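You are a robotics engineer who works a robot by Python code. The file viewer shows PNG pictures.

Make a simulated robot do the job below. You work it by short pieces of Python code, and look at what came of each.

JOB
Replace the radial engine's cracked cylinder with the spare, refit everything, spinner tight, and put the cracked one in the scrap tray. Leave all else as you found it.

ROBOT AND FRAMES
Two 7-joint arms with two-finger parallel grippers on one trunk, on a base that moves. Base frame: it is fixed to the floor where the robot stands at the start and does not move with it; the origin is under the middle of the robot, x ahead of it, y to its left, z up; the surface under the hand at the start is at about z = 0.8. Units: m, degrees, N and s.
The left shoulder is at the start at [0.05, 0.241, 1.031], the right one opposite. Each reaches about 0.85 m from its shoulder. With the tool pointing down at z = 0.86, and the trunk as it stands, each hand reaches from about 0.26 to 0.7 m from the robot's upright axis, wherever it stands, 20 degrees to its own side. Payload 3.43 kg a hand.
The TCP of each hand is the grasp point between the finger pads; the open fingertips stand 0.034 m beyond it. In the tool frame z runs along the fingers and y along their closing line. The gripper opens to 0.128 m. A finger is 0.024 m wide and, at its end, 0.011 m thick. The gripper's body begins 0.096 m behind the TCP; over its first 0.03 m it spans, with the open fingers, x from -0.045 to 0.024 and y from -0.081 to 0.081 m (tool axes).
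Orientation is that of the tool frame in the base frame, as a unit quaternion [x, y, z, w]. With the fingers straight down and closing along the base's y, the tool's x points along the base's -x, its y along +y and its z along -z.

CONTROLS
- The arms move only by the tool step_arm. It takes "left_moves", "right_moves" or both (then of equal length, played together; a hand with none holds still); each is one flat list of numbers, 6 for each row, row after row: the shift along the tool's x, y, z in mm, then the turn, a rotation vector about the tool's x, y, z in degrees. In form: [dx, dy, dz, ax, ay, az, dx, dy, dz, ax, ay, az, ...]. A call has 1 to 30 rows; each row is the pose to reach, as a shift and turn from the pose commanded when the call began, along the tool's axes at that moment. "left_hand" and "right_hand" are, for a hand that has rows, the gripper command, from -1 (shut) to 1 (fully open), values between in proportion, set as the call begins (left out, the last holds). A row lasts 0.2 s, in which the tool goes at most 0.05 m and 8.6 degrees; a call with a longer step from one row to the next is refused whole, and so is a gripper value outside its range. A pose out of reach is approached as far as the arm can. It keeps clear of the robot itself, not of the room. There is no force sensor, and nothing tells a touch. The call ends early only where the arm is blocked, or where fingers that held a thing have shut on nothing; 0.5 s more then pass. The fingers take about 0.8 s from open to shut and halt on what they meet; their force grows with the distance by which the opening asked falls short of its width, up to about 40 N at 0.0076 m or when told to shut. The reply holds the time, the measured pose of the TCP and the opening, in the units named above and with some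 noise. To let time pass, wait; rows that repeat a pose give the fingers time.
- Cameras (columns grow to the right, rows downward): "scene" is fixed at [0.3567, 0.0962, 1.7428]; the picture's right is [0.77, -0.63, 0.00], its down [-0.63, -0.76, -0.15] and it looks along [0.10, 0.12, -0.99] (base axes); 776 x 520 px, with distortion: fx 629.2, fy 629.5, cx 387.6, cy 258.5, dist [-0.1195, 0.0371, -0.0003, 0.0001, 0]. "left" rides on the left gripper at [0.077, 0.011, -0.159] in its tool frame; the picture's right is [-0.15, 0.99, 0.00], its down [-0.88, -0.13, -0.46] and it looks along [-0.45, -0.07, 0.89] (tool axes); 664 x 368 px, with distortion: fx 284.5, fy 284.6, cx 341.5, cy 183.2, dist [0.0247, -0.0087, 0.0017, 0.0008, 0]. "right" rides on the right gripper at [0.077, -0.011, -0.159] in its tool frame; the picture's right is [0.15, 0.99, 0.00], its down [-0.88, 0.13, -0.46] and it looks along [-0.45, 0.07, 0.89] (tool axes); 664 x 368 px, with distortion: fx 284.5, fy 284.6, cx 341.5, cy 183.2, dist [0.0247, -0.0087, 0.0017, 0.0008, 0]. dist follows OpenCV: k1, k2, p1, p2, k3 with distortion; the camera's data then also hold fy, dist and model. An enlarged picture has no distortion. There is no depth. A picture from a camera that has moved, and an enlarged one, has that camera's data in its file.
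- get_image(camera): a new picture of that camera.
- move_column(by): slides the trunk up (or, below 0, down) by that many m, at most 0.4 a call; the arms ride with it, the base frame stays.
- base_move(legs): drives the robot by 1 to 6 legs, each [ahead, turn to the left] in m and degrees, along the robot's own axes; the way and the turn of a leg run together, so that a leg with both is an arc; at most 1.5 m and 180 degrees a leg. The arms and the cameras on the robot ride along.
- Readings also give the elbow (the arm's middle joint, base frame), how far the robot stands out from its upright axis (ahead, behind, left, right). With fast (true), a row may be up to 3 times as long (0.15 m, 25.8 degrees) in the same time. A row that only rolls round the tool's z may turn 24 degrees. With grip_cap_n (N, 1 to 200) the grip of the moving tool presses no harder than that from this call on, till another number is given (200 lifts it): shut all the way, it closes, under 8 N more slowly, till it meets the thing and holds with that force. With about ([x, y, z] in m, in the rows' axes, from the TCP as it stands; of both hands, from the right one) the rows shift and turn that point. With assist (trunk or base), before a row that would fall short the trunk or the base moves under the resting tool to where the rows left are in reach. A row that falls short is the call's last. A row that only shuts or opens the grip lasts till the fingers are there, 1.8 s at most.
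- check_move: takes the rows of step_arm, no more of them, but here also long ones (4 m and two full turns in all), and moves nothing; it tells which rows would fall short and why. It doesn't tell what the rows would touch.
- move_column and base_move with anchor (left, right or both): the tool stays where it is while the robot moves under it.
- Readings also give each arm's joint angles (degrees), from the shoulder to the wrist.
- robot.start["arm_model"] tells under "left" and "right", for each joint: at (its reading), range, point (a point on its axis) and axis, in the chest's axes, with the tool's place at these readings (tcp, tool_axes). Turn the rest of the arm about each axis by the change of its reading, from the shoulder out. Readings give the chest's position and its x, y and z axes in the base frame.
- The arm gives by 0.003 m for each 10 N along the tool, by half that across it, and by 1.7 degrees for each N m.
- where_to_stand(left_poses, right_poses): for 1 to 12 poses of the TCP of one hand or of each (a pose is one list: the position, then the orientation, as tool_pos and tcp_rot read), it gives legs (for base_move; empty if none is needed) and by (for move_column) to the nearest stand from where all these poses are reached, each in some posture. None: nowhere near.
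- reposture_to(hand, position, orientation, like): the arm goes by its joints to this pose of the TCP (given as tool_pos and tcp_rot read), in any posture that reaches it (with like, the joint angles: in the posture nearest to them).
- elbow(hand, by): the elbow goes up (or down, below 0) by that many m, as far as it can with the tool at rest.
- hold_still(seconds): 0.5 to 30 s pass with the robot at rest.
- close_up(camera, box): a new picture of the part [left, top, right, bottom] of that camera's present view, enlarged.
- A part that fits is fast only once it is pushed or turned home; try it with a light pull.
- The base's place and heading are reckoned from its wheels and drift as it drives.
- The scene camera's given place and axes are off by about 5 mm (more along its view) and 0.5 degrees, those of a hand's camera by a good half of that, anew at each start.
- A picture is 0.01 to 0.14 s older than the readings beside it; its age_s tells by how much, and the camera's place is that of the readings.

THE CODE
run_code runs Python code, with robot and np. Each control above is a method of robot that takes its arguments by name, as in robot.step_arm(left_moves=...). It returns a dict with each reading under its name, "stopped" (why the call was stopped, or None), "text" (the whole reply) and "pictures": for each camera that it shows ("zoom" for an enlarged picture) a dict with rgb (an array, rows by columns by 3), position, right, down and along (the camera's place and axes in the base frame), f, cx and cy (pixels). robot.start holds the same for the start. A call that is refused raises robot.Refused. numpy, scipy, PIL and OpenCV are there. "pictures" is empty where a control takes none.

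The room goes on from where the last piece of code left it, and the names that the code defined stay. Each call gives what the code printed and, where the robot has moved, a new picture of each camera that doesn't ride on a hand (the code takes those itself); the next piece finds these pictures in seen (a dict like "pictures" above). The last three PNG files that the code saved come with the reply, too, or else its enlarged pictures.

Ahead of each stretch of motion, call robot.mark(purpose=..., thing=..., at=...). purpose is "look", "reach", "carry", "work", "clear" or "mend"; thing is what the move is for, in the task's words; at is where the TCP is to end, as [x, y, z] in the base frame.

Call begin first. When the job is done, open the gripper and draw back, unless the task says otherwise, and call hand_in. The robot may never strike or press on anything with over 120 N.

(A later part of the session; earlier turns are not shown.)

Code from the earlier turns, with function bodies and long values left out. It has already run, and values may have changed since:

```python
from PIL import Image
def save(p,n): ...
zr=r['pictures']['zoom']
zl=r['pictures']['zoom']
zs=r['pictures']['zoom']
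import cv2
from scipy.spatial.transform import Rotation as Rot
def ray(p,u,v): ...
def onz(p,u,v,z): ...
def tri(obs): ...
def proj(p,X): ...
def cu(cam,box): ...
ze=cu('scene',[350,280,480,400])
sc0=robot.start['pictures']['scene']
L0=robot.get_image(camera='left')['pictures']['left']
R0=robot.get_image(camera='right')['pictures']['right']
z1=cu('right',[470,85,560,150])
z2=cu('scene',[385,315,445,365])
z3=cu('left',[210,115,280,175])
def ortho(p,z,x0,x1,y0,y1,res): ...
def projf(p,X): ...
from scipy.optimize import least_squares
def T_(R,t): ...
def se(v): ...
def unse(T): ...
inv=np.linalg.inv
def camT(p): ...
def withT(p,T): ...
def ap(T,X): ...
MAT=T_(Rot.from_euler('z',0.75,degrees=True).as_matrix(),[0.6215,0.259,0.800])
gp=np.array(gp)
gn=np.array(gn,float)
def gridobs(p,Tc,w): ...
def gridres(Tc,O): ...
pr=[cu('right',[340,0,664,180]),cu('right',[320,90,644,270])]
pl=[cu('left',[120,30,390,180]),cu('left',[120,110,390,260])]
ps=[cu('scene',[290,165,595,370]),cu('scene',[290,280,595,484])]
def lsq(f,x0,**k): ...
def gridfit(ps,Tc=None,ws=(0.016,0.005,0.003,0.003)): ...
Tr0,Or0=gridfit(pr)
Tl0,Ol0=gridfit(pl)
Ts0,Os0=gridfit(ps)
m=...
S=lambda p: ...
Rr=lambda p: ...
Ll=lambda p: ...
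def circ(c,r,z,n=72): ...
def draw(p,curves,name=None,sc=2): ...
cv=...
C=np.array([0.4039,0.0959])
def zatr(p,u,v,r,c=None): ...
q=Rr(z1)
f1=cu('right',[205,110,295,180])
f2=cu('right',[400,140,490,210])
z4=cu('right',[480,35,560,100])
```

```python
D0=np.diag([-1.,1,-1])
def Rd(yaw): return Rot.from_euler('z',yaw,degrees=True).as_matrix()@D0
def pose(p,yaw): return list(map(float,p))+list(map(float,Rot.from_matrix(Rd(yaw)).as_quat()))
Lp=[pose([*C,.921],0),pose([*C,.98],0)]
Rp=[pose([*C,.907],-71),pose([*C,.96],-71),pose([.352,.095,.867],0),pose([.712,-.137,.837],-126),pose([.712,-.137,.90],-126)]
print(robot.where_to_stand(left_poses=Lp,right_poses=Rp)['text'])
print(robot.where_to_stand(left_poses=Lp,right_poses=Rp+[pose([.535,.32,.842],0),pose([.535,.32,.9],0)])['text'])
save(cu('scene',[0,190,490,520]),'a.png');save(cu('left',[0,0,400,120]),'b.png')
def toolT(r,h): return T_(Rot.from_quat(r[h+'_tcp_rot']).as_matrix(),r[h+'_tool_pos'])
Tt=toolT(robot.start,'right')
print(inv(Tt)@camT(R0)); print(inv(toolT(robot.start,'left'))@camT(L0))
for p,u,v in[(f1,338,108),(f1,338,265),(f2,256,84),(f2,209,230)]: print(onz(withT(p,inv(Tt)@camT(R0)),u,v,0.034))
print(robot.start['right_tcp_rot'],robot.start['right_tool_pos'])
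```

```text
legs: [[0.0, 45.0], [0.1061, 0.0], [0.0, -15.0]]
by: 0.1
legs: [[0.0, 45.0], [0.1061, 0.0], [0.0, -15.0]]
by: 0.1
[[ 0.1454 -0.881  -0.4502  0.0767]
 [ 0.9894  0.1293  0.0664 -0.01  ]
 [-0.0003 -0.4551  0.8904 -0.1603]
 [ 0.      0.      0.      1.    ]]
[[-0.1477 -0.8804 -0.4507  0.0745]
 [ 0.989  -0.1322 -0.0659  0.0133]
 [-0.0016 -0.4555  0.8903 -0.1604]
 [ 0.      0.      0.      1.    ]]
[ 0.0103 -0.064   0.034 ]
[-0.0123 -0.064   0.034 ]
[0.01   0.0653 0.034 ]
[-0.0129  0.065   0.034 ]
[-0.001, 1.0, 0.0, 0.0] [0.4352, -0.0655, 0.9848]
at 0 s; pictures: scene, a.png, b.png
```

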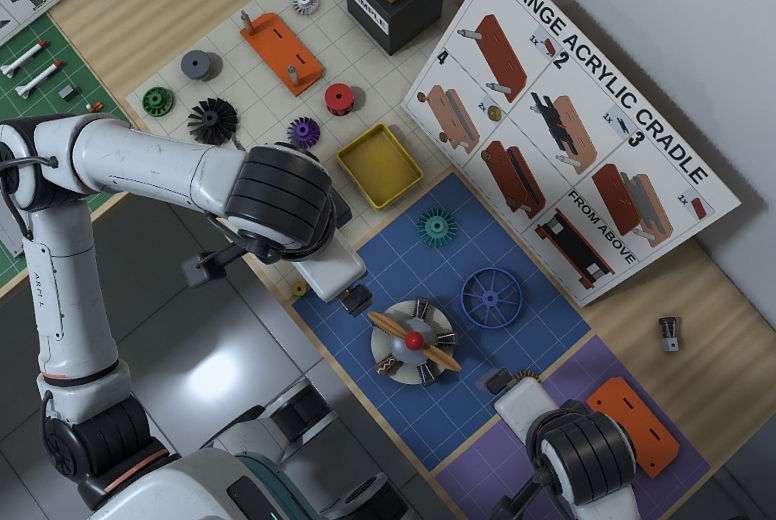

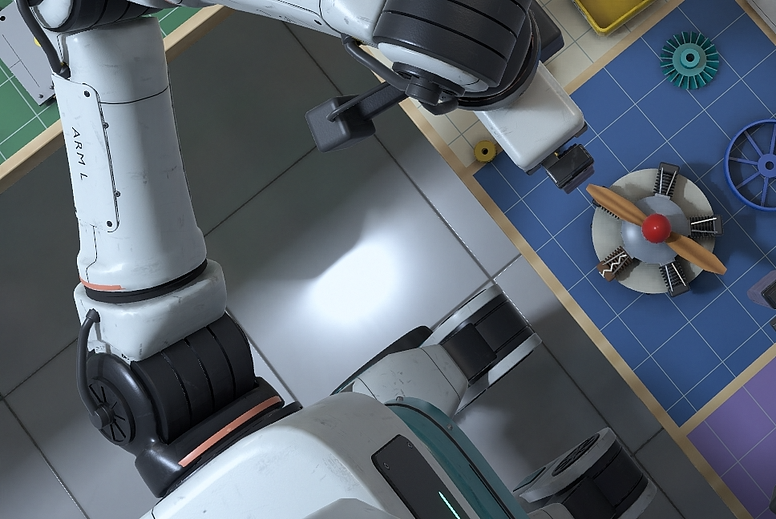

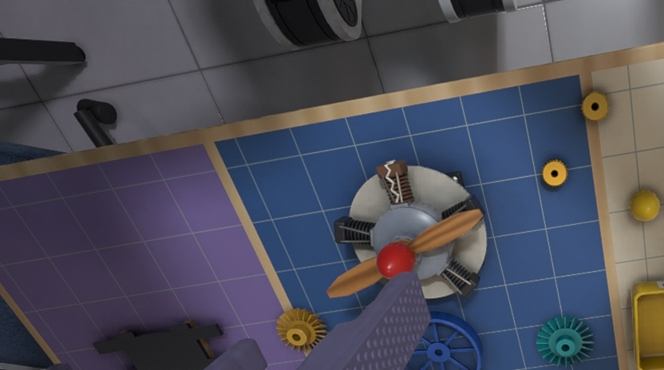

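```python
AM=robot.start['arm_model']
def fk(h,q):
    m=AM[h];T=np.eye(4);pts=[]
    for i in range(7):
        a=np.array(m['axis'][i]);a=a/np.linalg.norm(a);p=np.array(m['point'][i]);pts.append(ap(T,p))
        R=Rot.from_rotvec(a*np.radians(q[i]-m['at'][i])).as_matrix();T=T@T_(R,p-R@p)
    return T@T_(np.array(m['tool_axes']).T,m['tcp']),np.array(pts)
def ik(h,T,chest,q0=None):
    m=AM[h];rg=np.array(m['range']);q0=np.clip(np.array(m['at'] if q0 is None else q0),rg[:,0]+1,rg[:,1]-1);Tc=inv(chest)@T
    def f(q):
        e=unse(inv(Tc)@fk(h,q)[0]);return np.r_[e[:3]*1000,e[3:]*300,(q-q0)[:6]*0.004]
    s=least_squares(f,q0,bounds=(rg[:,0],rg[:,1]));return s.x.round(0),round(float(np.linalg.norm(s.fun[:6])),1),ap(chest,fk(h,s.x)[1][3]).round(2)
P=lambda p,y:T_(Rd(y),p)
tests=[('left',[*C,.921],0),('left',[*C,.98],0),('left',[.3,.42,1.08],30),('right',[*C,.907],-71),('right',[*C,.96],-71),('right',[.352,.095,.867],0),('right',[.352,.095,.96],0),('right',[.712,-.137,.837],-126),('right',[.712,-.137,.92],-126),('right',[.535,.32,.842],30),('right',[.535,.32,.92],30),('right',[.38,-.17,.835],-71),('right',[.38,-.17,.93],-71),('right',[.37,-.025,.845],-71),('right',[.37,-.025,.95],-71)]
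for st in [(0.07,0.015,25,1.032),(0.07,0.015,25,1.10),(0.06,0.02,35,1.10)]:
    print(st);ch=T_(Rot.from_euler('z',st[2],degrees=True).as_matrix(),[st[0],st[1],st[3]])
    for h,p,y in tests: print('  ',h,np.round(p,3),y,*ik(h,P(p,y),ch))
for n,u,v in [('tr',741,203),('br',583,306),('bl',402,104)]: print(n,[onz(S(sc0),u,v,z) for z in(0.8,0.9,1.0,1.05,1.1)])
```

```text
(0.07, 0.015, 25, 1.032)
   left [0.404 0.096 0.921] 0 [ 114.    2.  -90.   96.  -66.   88. -112.] 0.0 [0.27 0.37 1.16]
   left [0.404 0.096 0.98 ] 0 [ 120.    2.  -87.   90.  -60.   94. -115.] 0.0 [0.26 0.36 1.19]
   left [0.3  0.42 1.08] 30 [ 135.   51.  -96.   97.  -57.  115. -123.] 0.0 [0.05 0.53 1.18]
   right [0.404 0.096 0.907] -71 [ 99.  27. -78. 117. -75. 101.   9.] 0.0 [ 0.52 -0.17  1.08]
   right [0.404 0.096 0.96 ] -71 [105.  25. -73. 112. -69. 105.   8.] 0.0 [ 0.52 -0.17  1.11]
   right [0.352 0.095 0.867] 0 [ 96.  22. -80. 125. -79.  97. -51.] 0.0 [ 0.52 -0.15  1.06]
   right [0.352 0.095 0.96 ] 0 [105.  21. -71. 118. -65. 104. -52.] 0.0 [ 0.51 -0.15  1.12]
   right [ 0.712 -0.137  0.837] -126 [ 94.  58. -88.  78. -89.  96.  -9.] 0.0 [ 0.49 -0.34  1.04]
   right [ 0.712 -0.137  0.92 ] -126 [102.  55. -85.  74. -87. 106. -10.] 0.0 [ 0.49 -0.32  1.07]
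   right [0.535 0.32  0.842] 30 [  95.  -16.  -90.   33.  -86.   93. -136.] 0.0 [0.44 0.04 1.06]
   right [0.535 0.32  0.92 ] 30 [ 103.  -22.  -87.   21.  -83.  101. -142.] 0.0 [0.41 0.05 1.1 ]
   right [ 0.38  -0.17   0.835] -71 [ 159.   90. -147.  144.  -75.   98.  -29.] 46.9 [ 0.37 -0.45  1.04]
   right [ 0.38 -0.17  0.93] -71 [ 170.   84. -131.  144.  -52.  107.  -21.] 13.3 [ 0.37 -0.45  1.08]
   right [ 0.37  -0.025  0.845] -71 [ 113.   49. -100.  144.  -74.   83.    9.] 1.6 [ 0.49 -0.3   1.12]
   right [ 0.37  -0.025  0.95 ] -71 [105.  46. -67. 136. -58. 105.  12.] 0.0 [ 0.5  -0.28  1.1 ]
(0.07, 0.015, 25, 1.1)
   left [0.404 0.096 0.921] 0 [ 106.    2.  -95.   99.  -74.   83. -109.] 0.0 [0.29 0.37 1.19]
   left [0.404 0.096 0.98 ] 0 [ 113.    2.  -91.   96.  -67.   88. -112.] 0.0 [0.28 0.37 1.22]
   left [0.3  0.42 1.08] 30 [ 125.   56.  -92.  107.  -63.  109. -120.] 0.0 [0.05 0.54 1.21]
   right [0.404 0.096 0.907] -71 [ 93.  28. -84. 120. -84.  95.   9.] 0.0 [ 0.53 -0.18  1.12]
   right [0.404 0.096 0.96 ] -71 [ 98.  27. -79. 118. -77.  99.   9.] 0.0 [ 0.52 -0.17  1.14]
   right [0.352 0.095 0.867] 0 [ 89.  23. -88. 127. -90.  92. -51.] 0.0 [ 0.53 -0.15  1.09]
   right [0.352 0.095 0.96 ] 0 [ 98.  22. -77. 124. -75.  99. -51.] 0.0 [ 0.52 -0.15  1.15]
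   right [ 0.712 -0.137  0.837] -126 [ 87.  58. -90.  79. -91.  87.  -9.] 0.0 [ 0.49 -0.34  1.09]
   right [ 0.712 -0.137  0.92 ] -126 [ 95.  58. -87.  78. -89.  97.  -9.] 0.0 [ 0.49 -0.33  1.12]
   right [0.535 0.32  0.842] 30 [  88.  -16.  -93.   34.  -89.   87. -135.] 0.0 [0.44 0.04 1.09]
   right [0.535 0.32  0.92 ] 30 [  96.  -17.  -90.   32.  -86.   94. -136.] 0.0 [0.43 0.04 1.13]
   right [ 0.38  -0.17   0.835] -71 [ 137.   90. -147.  144.  -92.   86.  -30.] 48.0 [ 0.37 -0.45  1.1 ]
   right [ 0.38 -0.17  0.93] -71 [ 167.   88. -147.  144.  -68.  101.  -27.] 41.1 [ 0.37 -0.45  1.12]
   right [ 0.37  -0.025  0.845] -71 [ 142.   21. -147.  144.  -75.   36.    6.] 5.2 [ 0.44 -0.19  1.32]
   right [ 0.37  -0.025  0.95 ] -71 [ 98.  48. -75. 142. -70.  99.  12.] 0.0 [ 0.51 -0.29  1.13]
(0.06, 0.02, 35, 1.1)
   left [0.404 0.096 0.921] 0 [ 107.  -11.  -95.   87.  -73.   83. -119.] 0.0 [0.24 0.35 1.19]
   left [0.404 0.096 0.98 ] 0 [ 114.  -10.  -91.   84.  -66.   87. -121.] 0.0 [0.23 0.34 1.22]
   left [0.3  0.42 1.08] 30 [ 122.   40.  -93.   96.  -63.  105. -126.] 0.0 [0.03 0.52 1.23]
   right [0.404 0.096 0.907] -71 [ 92.  42. -83. 129. -83.  95.  14.] 0.0 [ 0.55 -0.17  1.11]
   right [0.404 0.096 0.96 ] -71 [ 98.  41. -78. 127. -75. 100.  14.] 0.0 [ 0.55 -0.16  1.14]
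   right [0.352 0.095 0.867] 0 [ 88.  36. -88. 135. -90.  92. -45.] 0.0 [ 0.55 -0.13  1.09]
   right [0.352 0.095 0.96 ] 0 [ 98.  34. -76. 132. -72.  99. -45.] 0.0 [ 0.55 -0.13  1.14]
   right [ 0.712 -0.137  0.837] -126 [ 88.  76. -92.  86. -90.  86.  -9.] 0.0 [ 0.49 -0.34  1.1 ]
   right [ 0.712 -0.137  0.92 ] -126 [ 96.  75. -87.  85. -89.  99.  -9.] 0.0 [ 0.49 -0.33  1.11]
   right [0.535 0.32  0.842] 30 [  88.    5.  -92.   57.  -90.   88. -123.] 0.0 [0.5  0.02 1.09]
   right [0.535 0.32  0.92 ] 30 [  95.    5.  -88.   56.  -87.   95. -124.] 0.0 [0.5  0.02 1.13]
   right [ 0.38  -0.17   0.835] -71 [ 141.  128. -135.  144. -100.  115.  -46.] 64.3 [ 0.3  -0.41  0.95]
   right [ 0.38 -0.17  0.93] -71 [122. 110. -94. 144. -67. 115. -33.] 57.1 [ 0.35 -0.43  1.05]
   right [ 0.37  -0.025  0.845] -71 [ 137.   42. -147.  144.  -80.   53.    6.] 35.9 [ 0.5  -0.21  1.26]
   right [ 0.37  -0.025  0.95 ] -71 [ 167.   43. -147.  144.  -48.   63.  -12.] 22.2 [ 0.41 -0.28  1.32]
tr [array([ 0.9475, -0.0713,  0.8   ]), array([ 0.8855, -0.0534,  0.9   ]), array([ 0.8236, -0.0354,  1.    ]), array([ 0.7926, -0.0264,  1.05  ]), array([ 0.7616, -0.0175,  1.1   ])]
br [array([ 0.6383, -0.027 ,  0.8   ]), array([ 0.6091, -0.0138,  0.9   ]), array([ 0.58  , -0.0005,  1.    ]), array([0.5655, 0.0061, 1.05  ]), array([0.5509, 0.0127, 1.1   ])]
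bl [array([0.6314, 0.3947, 0.8   ]), array([0.603 , 0.3632, 0.9   ]), array([0.5746, 0.3316, 1.    ]), array([0.5604, 0.3159, 1.05  ]), array([0.5462, 0.3001, 1.1   ])]
at 0 s; pictures: none, as the robot has not moved
```

```python
# state per hand: [x,y,z,yaw,tiltx,tilty] (tilt = small rotvec in base axes, deg)
def TT(s): return T_(Rot.from_rotvec([s[4],s[5],0],degrees=True).as_matrix()@Rd(s[3]),s[:3])
cur={'left':np.r_[0.3718,0.2354,1.0786,0,0,0],'right':np.r_[0.4353,-0.0651,0.9852,0,0,0]}
def full(w): return np.r_[w,np.zeros(6-len(w))].astype(float)
def mkpath(s0,wps,v=0.035,w=7.5,blend=0.03,n=None,roll=False):
    pts=[full(s0)]+[full(x) for x in wps]
    cost=lambda d:max(np.linalg.norm(d[:3])/v,np.linalg.norm(d[3:])/w,1e-9)
    dense=[pts[0]]
    for i in range(1,len(pts)-1):
        a,b,c=pts[i-1:i+2];b_=blend[i-1] if np.ndim(blend) else blend
        fa=min(0.5,b_/max(np.linalg.norm((a-b)[:3]),1e-6));fc=min(0.5,b_/max(np.linalg.norm((c-b)[:3]),1e-6))
        p0=b+(a-b)*fa;p2=b+(c-b)*fc
        dense+=[(1-t)**2*p0+2*t*(1-t)*b+t*t*p2 for t in np.linspace(0,1,15)]
    dense=np.array(dense+[pts[-1]]);L=np.r_[0,np.cumsum([cost(d) for d in np.diff(dense,axis=0)])]
    if n is None: n=max(1,int(np.ceil(L[-1]+(1.6 if L[-1]>1 else 0))))
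    k=np.arange(n);sp=np.minimum(1,np.minimum((k+1)*0.4,(n-k)*0.4));u=np.cumsum(sp)/sp.sum()*L[-1]
    return np.stack([np.interp(u,L,dense[:,j]) for j in range(6)],1)
def torows(s0,path):
    T0=inv(TT(full(s0)));out=[];prev=np.zeros(3)
    for s in path:
        e=unse(T0@TT(s));rv=np.degrees(e[3:]);a=np.linalg.norm(rv)
        if a>1e-6: rv=min([rv,rv*(a-360)/a,rv*(a+360)/a],key=lambda x:np.linalg.norm(x-prev))
        prev=rv;out+=[round(float(x),3) for x in np.r_[e[:3]*1000,rv]]
    return out
LOG=[]
def show(r,hs):
    for h in hs: print(h,'cmd',cur[h].round(4),'pos',r[h+'_tool_pos'],'rot err',np.degrees(unse(inv(TT(cur[h]))@toolT(r,h))[3:]).round(1),'w',r[h+'_width'],'q',r[h+'_joint angles'])
    print('t',r['time_s'],'stopped',r['stopped'],'chest',r['chest position'])
def run(paths,grip={},**kw):
    global last
    N=len(next(iter(paths.values())))
    for i0 in range(0,N,30):
        a={h+'_moves':torows(cur[h],p[i0:i0+30]) for h,p in paths.items()}
        if i0==0: a.update({h+'_hand':float(g) for h,g in grip.items()})
        r=robot.step_arm(**a,**kw);last=r
        for h,p in paths.items(): cur[h]=p[i0:i0+30][-1].copy()
        LOG.append(({h:cur[h].copy() for h in cur},{k:v for k,v in r.items() if k!='pictures'}))
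        if r['stopped']: print(r['text']);break
    show(r,paths);return r
G=lambda w:2*w/0.128-1
def go(h,wps,g=None,v=0.035,w=7.5,blend=0.03,n=None,**kw):
    return run({h:mkpath(cur[h],wps,v,w,blend,n)},{} if g is None else {h:g},**kw)
def go2(lw,rw,grip={},v=0.035,w=7.5,blend=0.03,**kw):
    n=max(len(mkpath(cur[h],x,v,w,blend)) for h,x in(('left',lw),('right',rw)))
    return run({h:mkpath(cur[h],x,v,w,blend,n) for h,x in(('left',lw),('right',rw))},grip,**kw)
def grip(h,g,**kw): return run({h:cur[h][None].copy()},{h:g},**kw)
def chk(**p): print(robot.check_move(**{h+'_moves':torows(cur[h],[full(x) for x in w]) for h,w in p.items()})['text'])
lw=[[*C,.99,-30],[*C,.921,-30]]+[[*C,.921,y] for y in range(0,301,30)]
chk(left=lw,right=[[.42,-.19,.97,-30]]*len(lw))
zc=cu('scene',[160,215,300,315]);save(zc,'a.png')
```

```text
every row is in reach
at 0 s; pictures: scene, a.png
```

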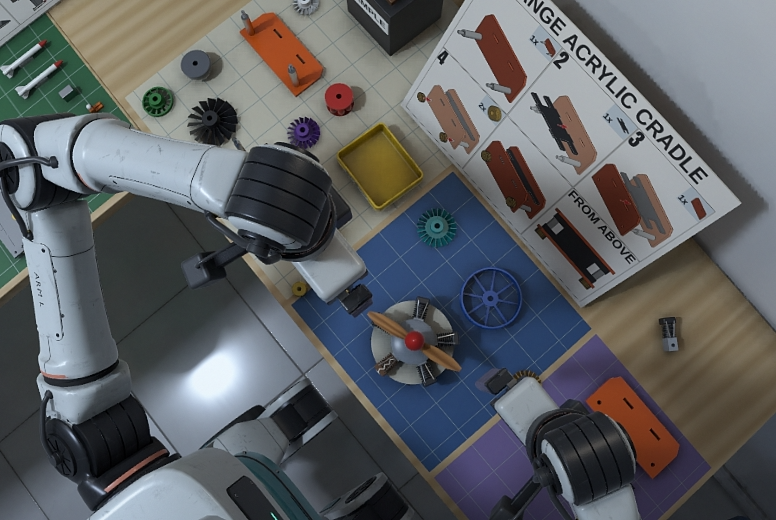

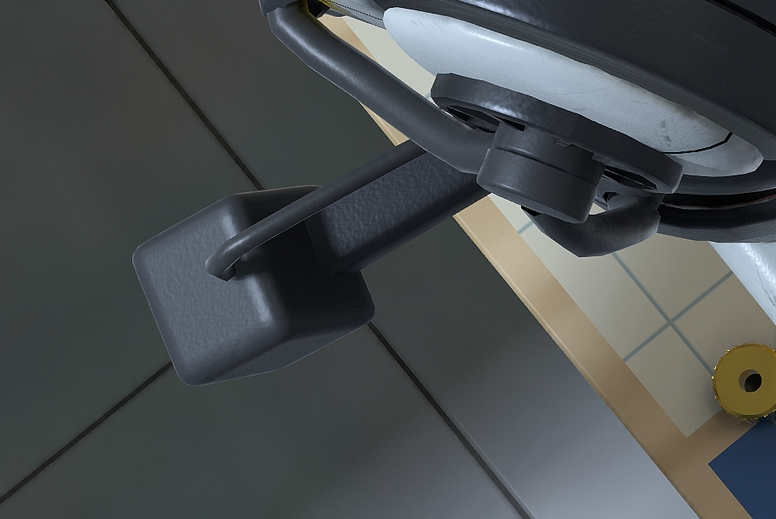

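```python
CAL={'left':[],'right':[]}
CAL['left'].append(dict(Tc=Tl0,tool=toolT(robot.start,'left'),cam=camT(L0),cmd=None,ep=0))
CAL['right'].append(dict(Tc=Tr0,tool=toolT(robot.start,'right'),cam=camT(R0),cmd=None,ep=0))
fl1=cu('left',[205,140,295,210]);fl2=cu('left',[400,110,490,180]);save(fl1,'a.png');save(fl2,'b.png')
robot.mark(purpose='reach',thing='spinner',at=[float(C[0]),float(C[1]),0.921])
r=robot.base_move(legs=[[0,25]],anchor='right');last=r;print(r['text'])
```

```text
time_s: 4.3
left_tool_pos: [0.2367, 0.371, 1.0784]
left_tcp_rot: [-0.219, 0.976, -0.001, 0.001]
left_width: 0.1279
left_joint angles: [130.9, 47.6, -89.6, 98.5, -55.8, 114.6, -121.1]
left_elbow: [0.0051, 0.5069, 1.1766]
right_tool_pos: [0.4352, -0.0652, 0.9848]
right_tcp_rot: [-0.002, 1.0, 0.001, 0.001]
right_width: 0.128
right_joint angles: [107.9, 54.6, -74.1, 113.2, -66.9, 112.9, -90.3]
right_elbow: [0.4185, -0.3386, 1.0978]
trunk travel left (down, up): [-0.203, 0.198]
robot x, y, heading: [-0.0037, 0.0036, 25.3]
stands out: [0.419, 0.28, 0.519, 0.549]
chest position: [-0.0006, -0.0003, 1.0321]
chest axes: [[0.9056, 0.4241, 0.0], [-0.4241, 0.9056, 0.0001], [0.0, -0.0001, 1.0]]
at 4 s; pictures: scene, a.png, b.png
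```

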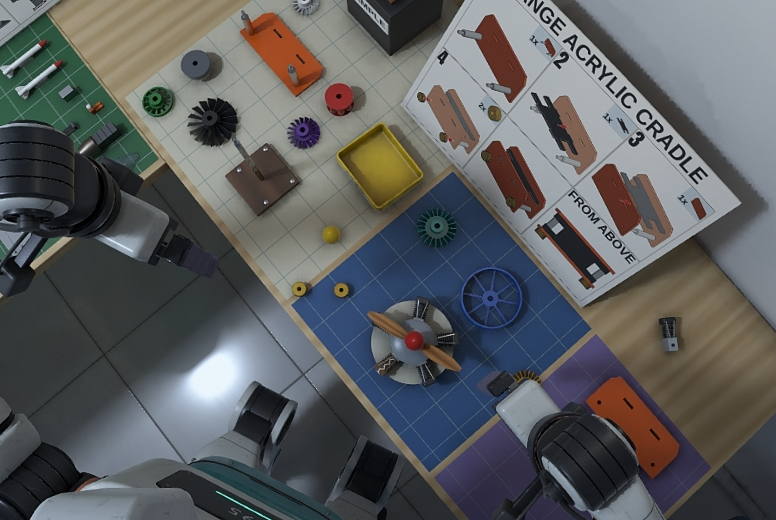

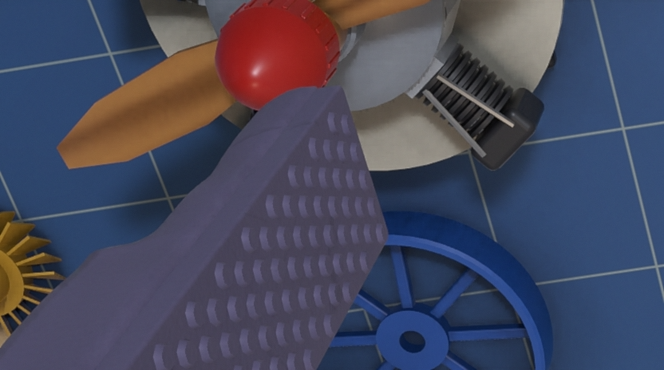

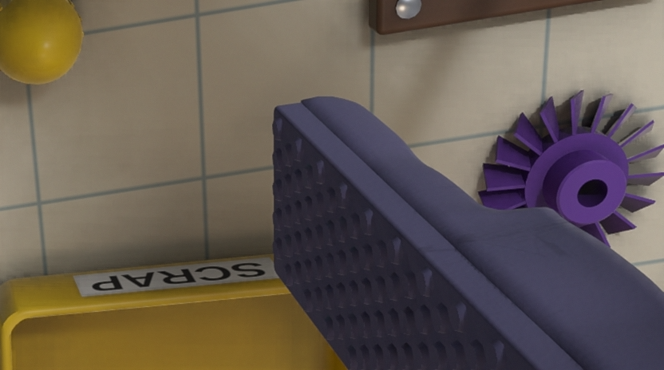

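```python
cur['left']=np.r_[0.2370,0.3708,1.0785,25.15,0,0];cur['right']=np.r_[0.4353,-0.0652,0.9850,0.1,0,0]
HE={h:inv(CAL[h][0]['tool'])@CAL[h][0]['cam'] for h in CAL};HE0={h:HE[h].copy() for h in HE}
BW={h:np.eye(4) for h in CAL}   # W -> base
CW={}
def loc(h,boxes=None,store=True,ws=(0.012,0.005,0.003,0.003)):
    if boxes is None: boxes=[[0,0,332,184],[332,0,664,184],[0,90,332,274],[332,90,664,274]]
    ps=[cu(h,b) for b in boxes]
    Tc,O=gridfit(ps,inv(MAT)@inv(BW[h])@toolT(last,h)@HE[h],ws)
    CW[h]=MAT@Tc
    if store: CAL[h].append(dict(Tc=Tc,tool=toolT(last,h),cam=camT(ps[0]),cmd=TT(cur[h]),ep=1,n=len(O),q=last[h+'_joint angles']))
    return ps
loc('left');loc('right')
for h in CAL: print(h,(CW[h]@inv(HE[h]))[:3,3],last[h+'_tool_pos'])
FING={'right':[(f1,338,108,1,-1),(f1,338,265,-1,-1),(f2,256,84,1,1),(f2,209,230,-1,1)],'left':[(fl1,343,88,1,-1),(fl1,388,236,-1,-1),(fl2,275,107,1,1),(fl2,275,266,-1,1)]}
for p,u,v,_,_ in FING['left']: print(onz(withT(p,HE['left']),u,v,0.034))
lw=[[*C,.99,-40],[*C,.921,-40]]+[[*C,.921,y] for y in range(0,301,15)]
chk(left=lw,right=[[.43,-.19,.97,-40]]*len(lw))
save(robot.get_image(camera='left')['pictures']['left'],'a.png')
```

```text
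grid n 517 med 0.037 d [-5.8  1.3  3.5] [ 0.12 -0.4   0.6 ]
grid n 529 med 0.018 d [-4.2 -1.  -2.5] [ 0.12 -0.05  0.51]
left [0.241  0.365  1.0757] [0.2367, 0.371, 1.0784]
right [ 0.4335 -0.0698  0.9864] [0.4352, -0.0652, 0.9848]
[ 0.0074 -0.0624  0.034 ]
[-0.0159 -0.0626  0.034 ]
[0.0076 0.069  0.034 ]
[-0.0153  0.069   0.034 ]
every row is in reach
at 4 s; pictures: scene, a.png
```

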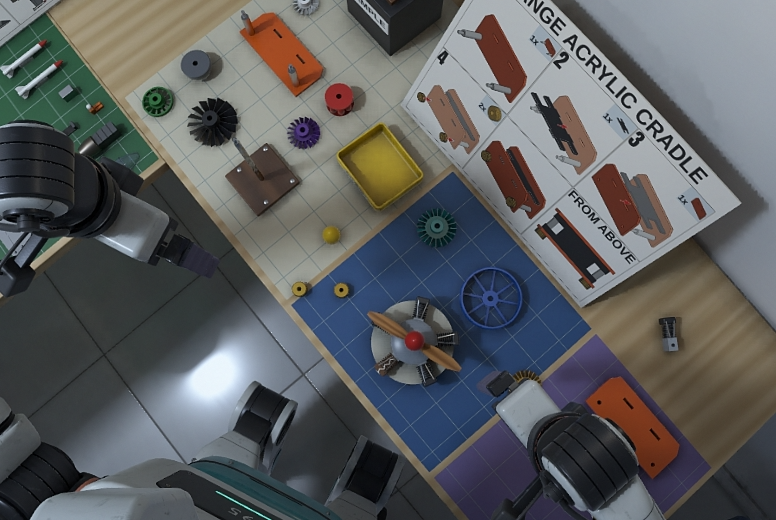

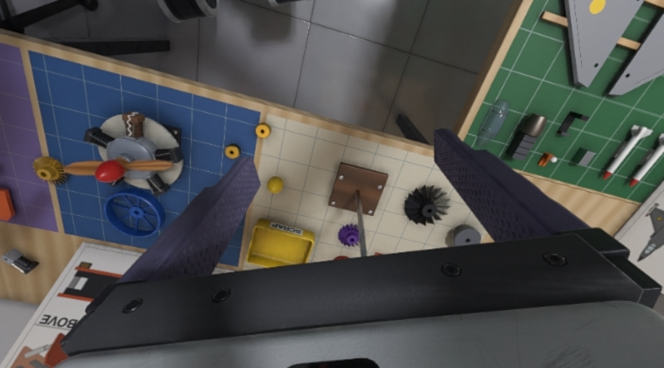

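```python
zsp=withT(cu('left',[0,240,72,280]),CW['left']);save(zsp,'a.png')
zbd=withT(cu('left',[0,210,200,368]),CW['left'])
CH=T_(Rot.from_euler('z',25.1,degrees=True).as_matrix(),[0,0,1.032])
print(ik('left',P([*C,.921],-30),CH))
robot.mark(purpose='reach',thing='spinner',at=[0.4035,0.0995,0.921])
go2([[0.36,0.17,1.02,-15],[0.4035,0.0995,0.972,-30]],[[0.43,-0.16,0.975,-71]],{'left':G(0.05),'right':G(0.05)})
loc('left');loc('right')
for h in CAL: print(h,(CW[h]@inv(HE[h]))[:3,3],last[h+'_tool_pos'])
zl2=cu('left',[270,80,430,190]);save(zl2,'b.png');wl2=last['left_width']
zr2=cu('right',[270,100,430,190]);save(zr2,'c.png');wr2=last['right_width']
```

```text
(array([ 112.,   -2.,  -94.,   78.,  -67.,   90., -155.]), 0.0, array([0.22, 0.33, 1.15]))
left cmd [  0.4035   0.0995   0.972  -30.       0.       0.    ] pos [0.4039, 0.1006, 0.9696] rot err [ 0.2 -0.1 -0.3] w 0.0502 q [117.4, -2.6, -91.8, 73.7, -62.7, 94.6, -157.9]
right cmd [  0.43   -0.16    0.975 -71.      0.      0.   ] pos [0.4307, -0.1595, 0.9748] rot err [-0.4  0.  -0.2] w 0.05 q [120.0, 73.6, -85.9, 120.9, -64.7, 112.8, -31.3]
t 7.3 stopped None chest [-0.0006, -0.0002, 1.0318]
grid n 494 med 0.024 d [-4.7  0.5  2.1] [-0.02 -0.39  0.67]
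grid n 80 med 0.011 d [-3.4  2.5 -0.9] [ 0.14 -0.18  0.51]
left [0.4014 0.0951 0.968 ] [0.4039, 0.1006, 0.9696]
right [ 0.4278 -0.1626  0.9765] [0.4307, -0.1595, 0.9748]
at 7 s; pictures: scene, a.png, b.png, c.png
```

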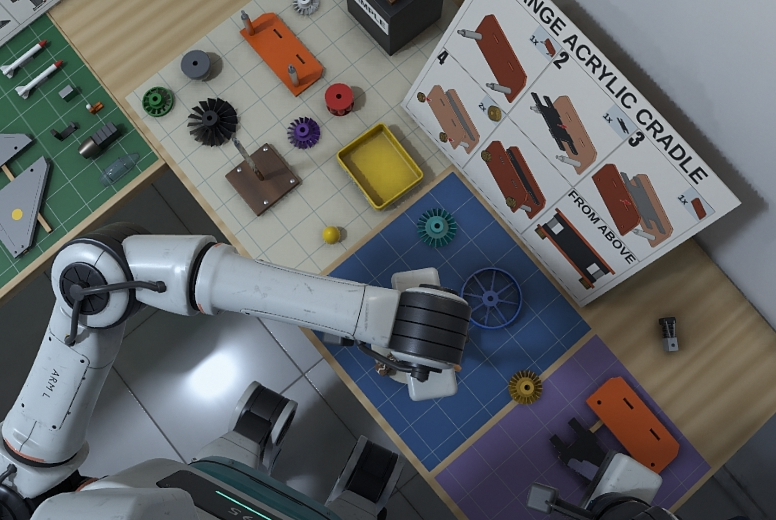

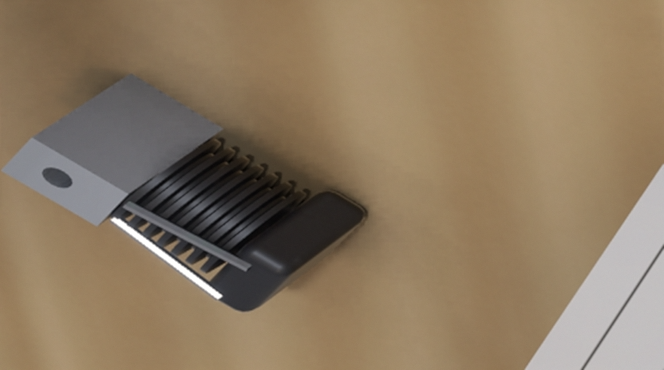

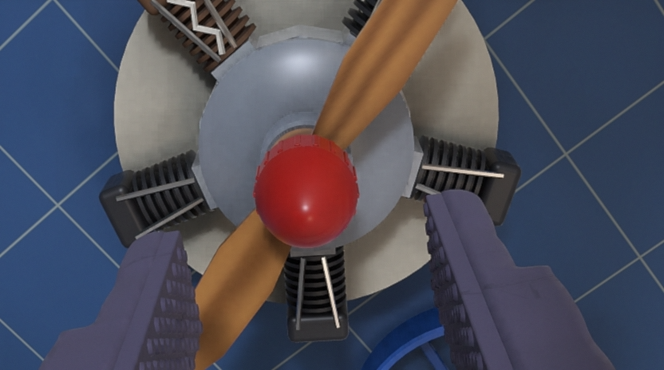

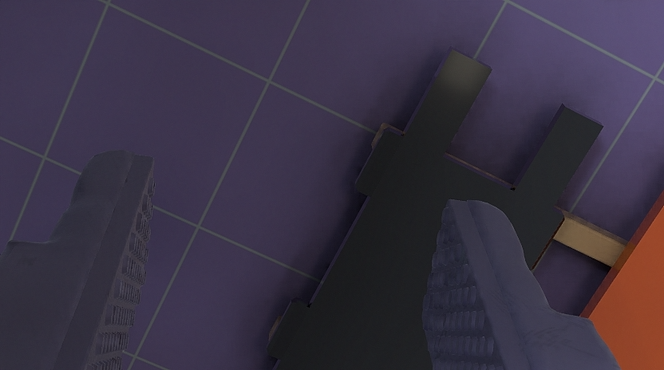

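```python
FG={h:[x+(0.128,) for x in FING[h]] for h in FING}
FG['left']+=[(zl2,179,231,1,-1,0.0501),(zl2,425,194,1,1,0.0501)]
FG['right']+=[(zr2,153,157,1,-1,0.050),(zr2,449,200,1,1,0.050)]
def pl4(v): 
    R=Rot.from_euler('z',v[3]).as_matrix();c=np.array([*C,0]);return T_(R,c-R@c+v[:3])
def calib(verbose=True):
    def unp(x): return {'left':se(x[:6])@HE0['left'],'right':se(x[6:12])@HE0['right']},[pl4(np.r_[x[12:14],x[17],x[14]]),pl4(x[15:19])],x[19],x[20]
    def f(x,pr=False):
        he,bw,a,b=unp(x);res=[]
        for h in CAL:
            for c in CAL[h]:
                if c.get('n',999)<150: continue
                T=bw[c['ep']]@MAT@c['Tc']@inv(he[h])
                e=np.r_[(T[:3,3]-c['tool'][:3,3])*1000,np.degrees(unse(inv(c['tool'])@T)[3:])]
                res+=list(e/[.6,.6,.6,.15,.15,.15])
                if pr: print(h,e.round(2), None if c['cmd'] is None else ((T[:3,3]-c['cmd'][:3,3])*1000).round(2))
            for p,u,v,sx,sy,w in FG[h]:
                X=onz(withT(p,he[h]),u,v,0.034);e=(X[:2]-[sx*a,sy*(w/2+b)])*1000;res+=list(e/0.25)
                if pr and verbose>1: print('   f',e.round(2))
            d=unse(inv(HE0[h])@he[h]);res+=list(d[:3]/0.004)+list(np.degrees(d[3:])/0.4)
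        res.append(b/0.0007)
        return np.array(res)
    s=lsq(f,np.r_[np.zeros(19),0.0115,0],x_scale=0.001,loss='soft_l1')
    he,bw,a,b=unp(s.x)
    if verbose: f(s.x,True)
    print('he',(s.x[:12]*1000).round(1),'bw',(s.x[12:19]*1000).round(2),a,b)
    for h in CAL: HE[h]=he[h];BW[h]=bw[1]
def st(T):
    z=-T[:3,2];t=np.cross([0,0,1],z);n=np.linalg.norm(t);t=t/max(n,1e-9)*np.arcsin(n)
    R=Rot.from_rotvec(-t).as_matrix()@T[:3,:3]@D0
    return np.r_[T[:3,3],np.degrees(np.arctan2(R[1,0],R[0,0])),np.degrees(t[:2])]
def TW(h): return CW[h]@inv(HE[h])
def rep(h): print(h,'W state',st(TW(h)),'tip',ap(TW(h),[0,0,0.034]))
calib(2);rep('left');rep('right')
cv=[circ(C,.0133,.8868),circ(C,.0133,.8955),circ(C,.0316,.8546),circ(C,.0602,.829),[[*C,.8],[*C,.92]]]
draw(withT(zl2,CW['left']),cv,'a.png');
for n,o in dict(hole=[(S(zs),408,331),(zsp,57,178)],c1=[(S(zs),367,280),(zsp,129,193)],c2=[(S(zs),435,276),(zsp,98,225)],c3=[(S(zs),447,369),(zsp,2,170)],c4=[(S(zs),379,373),(zsp,33,138)],b1=[(S(zs),326,281),(zsp,222,128)],b4=[(S(zs),337,374),(zsp,131,74)]).items(): print(n,tri(o))
```

```text
left [ 0.14  0.15 -0.24 -0.01 -0.04 -0.18] None
left [ 0.26  0.03 -0.48  0.05  0.08 -0.06] [-0.04  0.23 -0.58]
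left [-0.28 -0.42  0.62  0.03 -0.06 -0.  ] [ 0.12  0.68 -1.78]
   f [-0.25  0.2 ]
   f [-0.31 -0.01]
   f [-0.13  0.02]
   f [ 0.15 -0.05]
   f [ 0.08 -0.1 ]
   f [ 0.42 -0.07]
right [-0.14 -0.15  0.01 -0.08  0.    0.07] None
right [ 0.01  0.37  0.17 -0.    0.03 -0.01] [-0.09  0.37 -0.03]
   f [-0.05 -0.07]
   f [0.15 0.09]
   f [0.02 0.11]
   f [-0.1  -0.09]
   f [ 0.06 -0.13]
   f [-0.06  0.12]
he [ 3.1 -3.3  2.   0.3  0.8  1.2  1.8 -0.8 -1.6 -2.8  2.2 -3.8] bw [-1.78  0.24  6.02 -2.1   3.75  0.21 12.36] 0.01149584803495136 0.0011150576831208355
left W state [  0.4057   0.0964   0.97   -30.3603  -0.2786   0.02  ] tip [0.4057 0.0962 0.936 ]
right W state [  0.4292  -0.164    0.9749 -71.535    0.133   -0.2691] tip [ 0.4294 -0.1639  0.9409]
hole (array([ 0.6995, -0.1555,  0.8197]), [0.4, 0.4])
c1 (array([ 0.7003, -0.1427,  0.8193]), [0.4, 0.4])
c2 (array([ 0.7117, -0.151 ,  0.8191]), [0.5, 0.5])
c3 (array([ 0.7005, -0.1661,  0.8195]), [0.5, 0.5])
c4 (array([ 0.6892, -0.1578,  0.8197]), [0.5, 0.5])
b1 (array([ 0.7005, -0.1428,  0.7996]), [0.1, 0.1])
b4 (array([ 0.6892, -0.1579,  0.8   ]), [0.5, 0.5])
at 7 s; pictures: a.png
```

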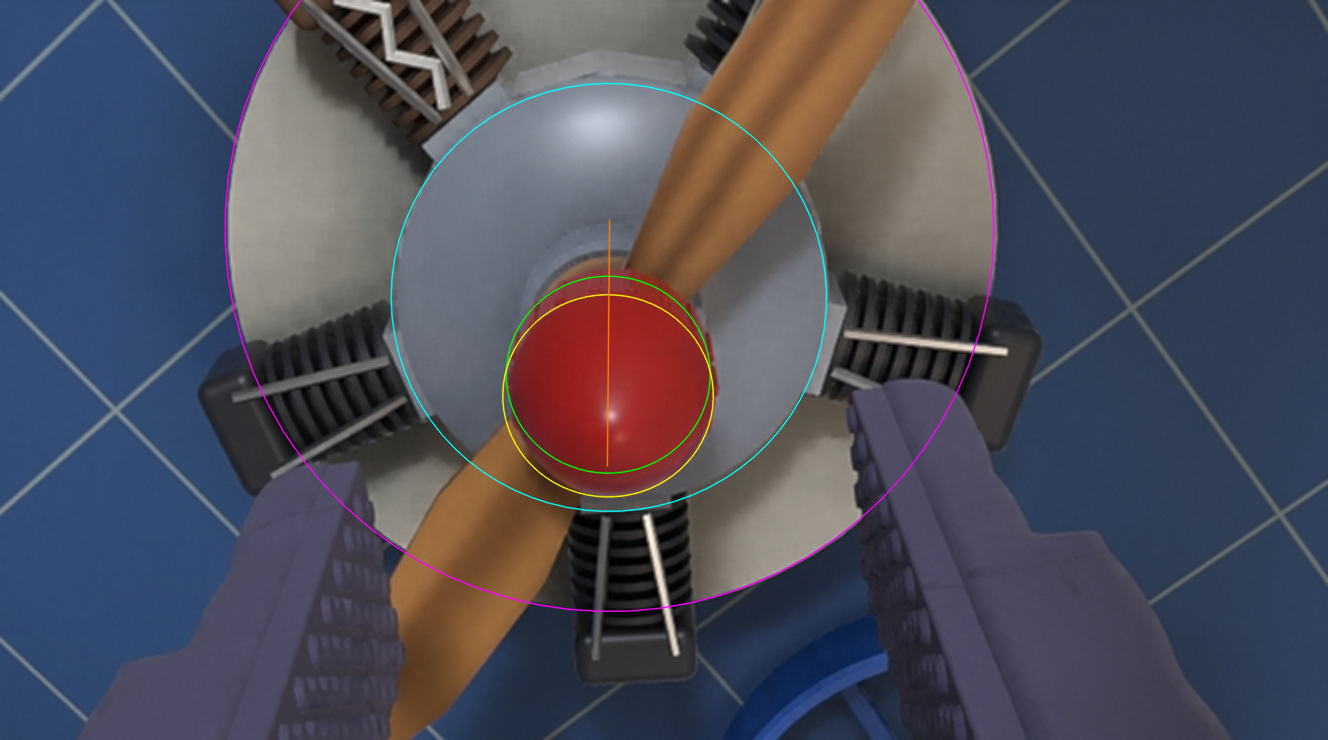

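```python
OFF={h:np.zeros(6) for h in CAL}
def W2B(h,s):
    s=full(s);o=st(BW[h]@TT(s));o[3]=s[3]+((o[3]-s[3]+180)%360-180);return o
def sync(h):
    d=cur[h]-st(BW[h]@TW(h));d[3]=(d[3]+180)%360-180;OFF[h]=d;print('off',h,(d[:3]*1000).round(2),d[3:].round(2))
def Wc(h,s): return W2B(h,s)+OFF[h]
def goW(h,wps,**k): return go(h,[Wc(h,s) for s in wps],**k)
sync('left')
CS=np.array([0.4040,0.0962])
goW('left',[[*CS,0.95,-32],[*CS,0.921,-35]],v=0.02)
loc('left');rep('left')
z=withT(cu('left',[270,80,430,190]),CW['left']);draw(z,[circ(CS,.0133,.886),circ(CS,.0133,.8955)],'a.png');
```

```text
off left [-0.12 -0.68  1.78] [-0.35  0.28 -0.02]
left cmd [  0.4018   0.0993   0.923  -34.6397   0.2788  -0.0165] pos [0.4034, 0.0999, 0.9205] rot err [-0.  -0.2 -0.1] w 0.0502 q [112.9, -1.9, -94.0, 78.9, -66.9, 90.0, -159.8]
t 8.7 stopped None chest [-0.0006, -0.0002, 1.0318]
grid n 442 med 0.023 d [-1.2  0.1 -0.8] [-0.06 -0.05 -0.08]
left W state [  0.4045   0.0952   0.9211 -35.2117   0.0828  -0.1618] tip [0.4046 0.0952 0.8871]
at 9 s; pictures: scene, a.png
```

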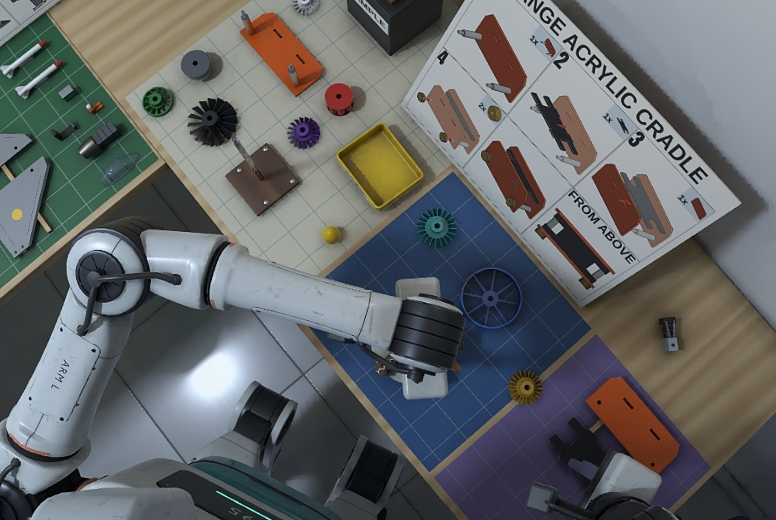

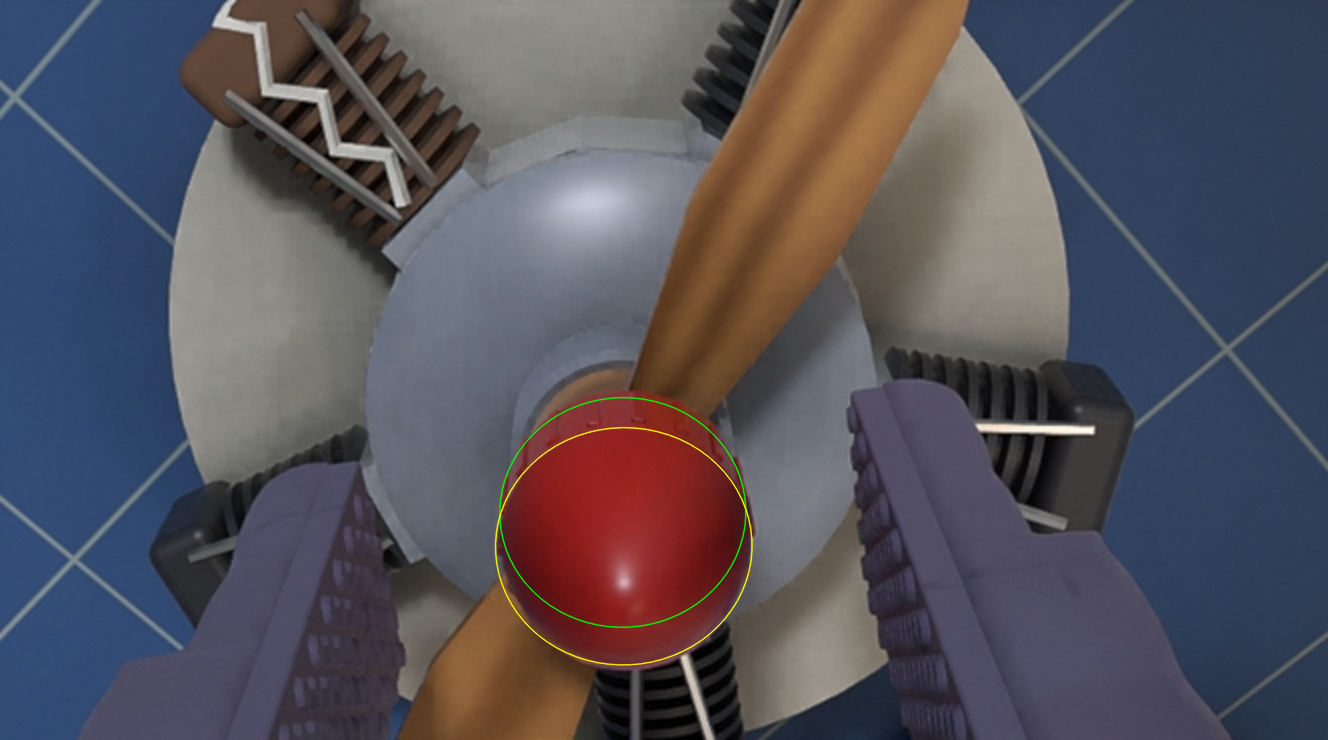

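```python
sync('left')
goW('left',[[*CS,0.9203,-35]],g=-1,n=5)
loc('left',store=False);rep('left')
za=withT(cu('left',[300,130,400,200]),CW['left']);save(za,'a.png')
robot.mark(purpose='work',thing='spinner',at=[float(x) for x in cur['left'][:3]+[0,0,0.002]])
SP0=cur['left'].copy()
go('left',[SP0+[0,0,0.0008,150,0,0]],w=8.4)
loc('left',store=False);rep('left')
zb=withT(cu('left',[300,130,400,200]),CW['left']);save(zb,'b.png')
save(cu('left',[220,50,480,220]),'c.png')
```

```text
off left [-0.6   0.34  1.68] [-0.14  0.19  0.14]
left cmd [  0.4013   0.1003   0.9222 -34.428    0.194    0.1442] pos [0.402, 0.1016, 0.9219] rot err [-0.1 -0.3  0.1] w 0.0255 q [112.9, -1.6, -93.9, 79.1, -66.9, 90.1, -159.8]
t 10.2 stopped None chest [-0.0005, -0.0002, 1.0318]
grid n 452 med 0.024 d [-1.   0.8  0.3] [-0.07  0.01 -0.07]
left W state [  0.4041   0.0964   0.9219 -35.1881   0.011   -0.1778] tip [0.4042 0.0964 0.8879]
left cmd [  0.4013   0.1003   0.923  115.572    0.194    0.1442] pos [0.4018, 0.102, 0.9223] rot err [ 0.   0.2 -0. ] w 0.0255 q [127.9, -5.1, -112.6, 78.9, -46.6, 76.8, -18.6]
t 14.6 stopped None chest [-0.0007, -0.0001, 1.0321]
grid n 369 med 0.025 d [ 0.6 -1.6 -0.9] [-0.15  0.06 -0.1 ]
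left W state [  0.4035   0.0967   0.9223 114.9844   0.1361   0.0517] tip [0.4035 0.0967 0.8883]
at 15 s; pictures: scene, a.png, b.png, c.png
```

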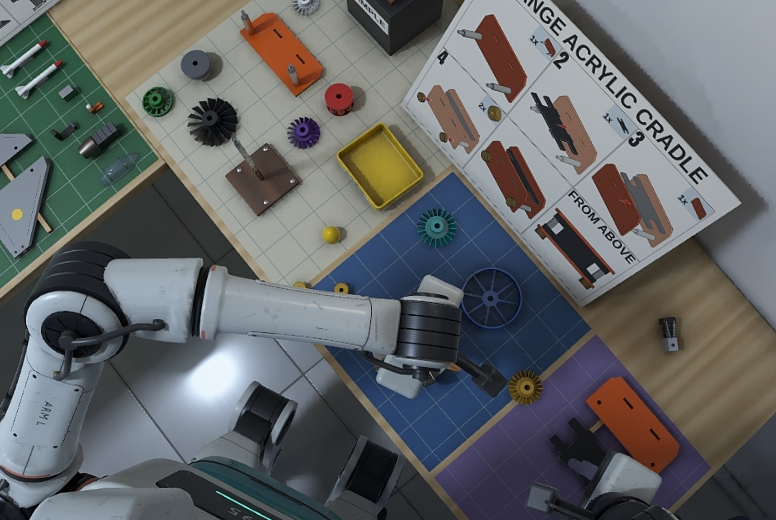

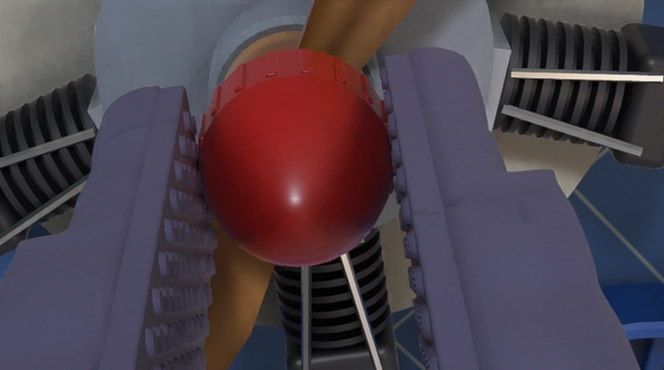

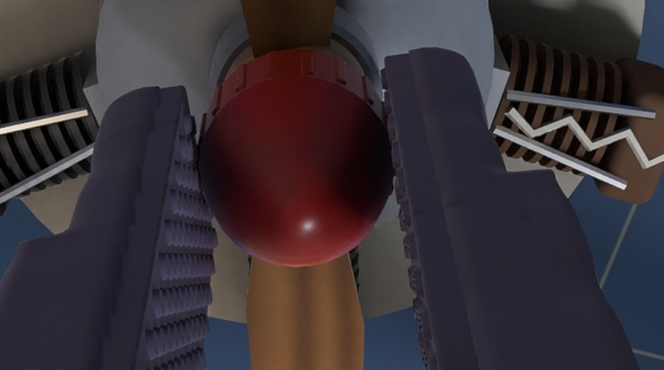

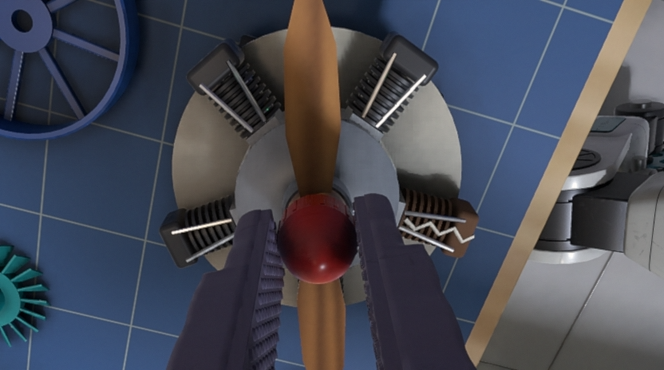

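```python
def roll(h,dyaw,dz,step=8.4): return go(h,[cur[h]+[0,0,dz,dyaw,0,0]],w=step)
roll('left',170,0.002)
loc('left',store=False);rep('left')
zb2=withT(cu('left',[300,130,400,200]),CW['left']);save(zb2,'b.png')
save(cu('left',[220,50,480,220]),'c.png')
```

```text
left cmd [  0.4013   0.1003   0.925  285.572    0.194    0.1442] pos [0.4016, 0.1009, 0.9238] rot err [ 0.2 -0.2  0.1] w 0.0255 q [136.9, -10.2, -124.2, 78.7, -31.4, 70.4, 142.7]
t 19.3 stopped None chest [0.0005, 0.0007, 1.0322]
grid n 375 med 0.035 d [0.1 0.2 1.1] [-0.05  0.07 -0.09]
left W state [  0.4041   0.0964   0.9227 -75.1544  -0.0904   0.293 ] tip [0.4039 0.0963 0.8887]
at 19 s; pictures: scene, b.png, c.png
```

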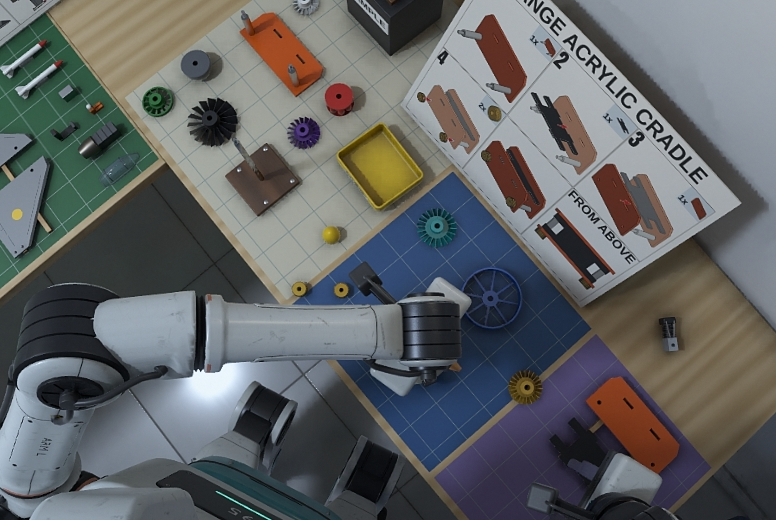

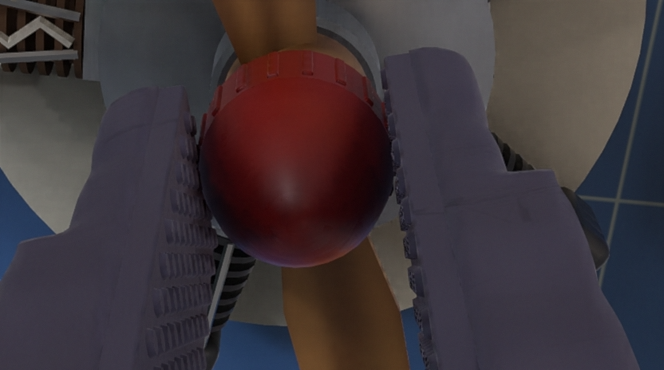

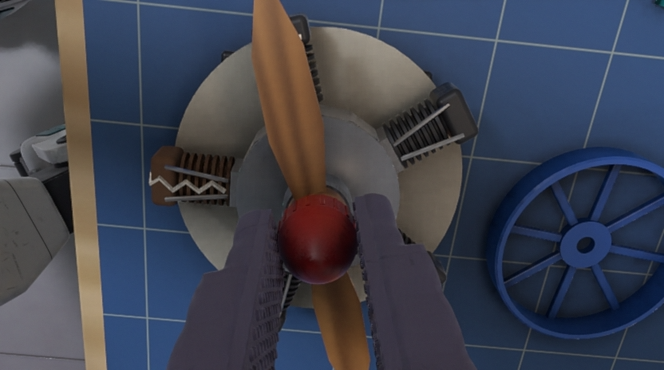

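```python
UN=320
def stroke_un(zgrip,ang=320):
    global UN
    s=cur['left'].copy();s[2]=zgrip
    a=np.array([s]*3);b=mkpath(s,[np.r_[s[:3],SP0[3],s[4:]]],w=23)
    r=run({'left':np.vstack([a,b])},{'left':G(0.04)})
    if r['stopped']: return
    grip('left',-1);loc('left',store=False);rep('left');save(cu('left',[300,130,400,200]),'a.png')
    s=cur['left']+[0,0,0.001,6,0,0];m=s+[0,0,0,ang-12,0,0]
    n=int(np.ceil((ang-12)/20))
    p=np.vstack([np.linspace(s,m,n+1),m+[0,0,0.002,6,0,0]])
    r=run({'left':p});UN+=ang
    loc('left',store=False);rep('left');save(cu('left',[300,130,400,200]),'b.png');print('UN',UN)
stroke_un(0.9215)
```

```text
left cmd [  0.4013   0.1003   0.9215 -34.428    0.194    0.1442] pos [0.4024, 0.1007, 0.9222] rot err [ 0.1 -0.2 -0.1] w 0.0404 q [105.0, -1.7, -84.7, 79.0, -76.0, 97.4, -157.2]
t 23.6 stopped None chest [0.0004, 0.0005, 1.0317]
left cmd [  0.4013   0.1003   0.9215 -34.428    0.194    0.1442] pos [0.4026, 0.1009, 0.9223] rot err [-0.  -0.2 -0.1] w 0.0251 q [105.1, -1.7, -84.7, 79.0, -76.0, 97.4, -157.2]
t 24.3 stopped None chest [0.0004, 0.0004, 1.0317]
grid n 450 med 0.023 d [-0.3 -0.7  0.9] [-0.15 -0.15 -0.08]
left W state [  0.4044   0.0964   0.9212 -35.0341  -0.1177  -0.0327] tip [0.4044 0.0963 0.8872]
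left cmd [  0.4013   0.1003   0.9245 285.572    0.194    0.1442] pos [0.4021, 0.1009, 0.9222] rot err [ 0.1 -0.4 -0.5] w 0.0251 q [136.1, -9.4, -123.0, 78.9, -33.0, 70.7, 144.1]
t 28.3 stopped None chest [0.0008, 0.0005, 1.0313]
grid n 376 med 0.033 d [0.3 0.3 0.4] [-0.17 -0.14 -0.03]
left W state [  0.4042   0.0962   0.922  -74.6404  -0.3633   0.2567] tip [0.404 0.096 0.888]
UN 640
at 28 s; pictures: scene, a.png, b.png
```

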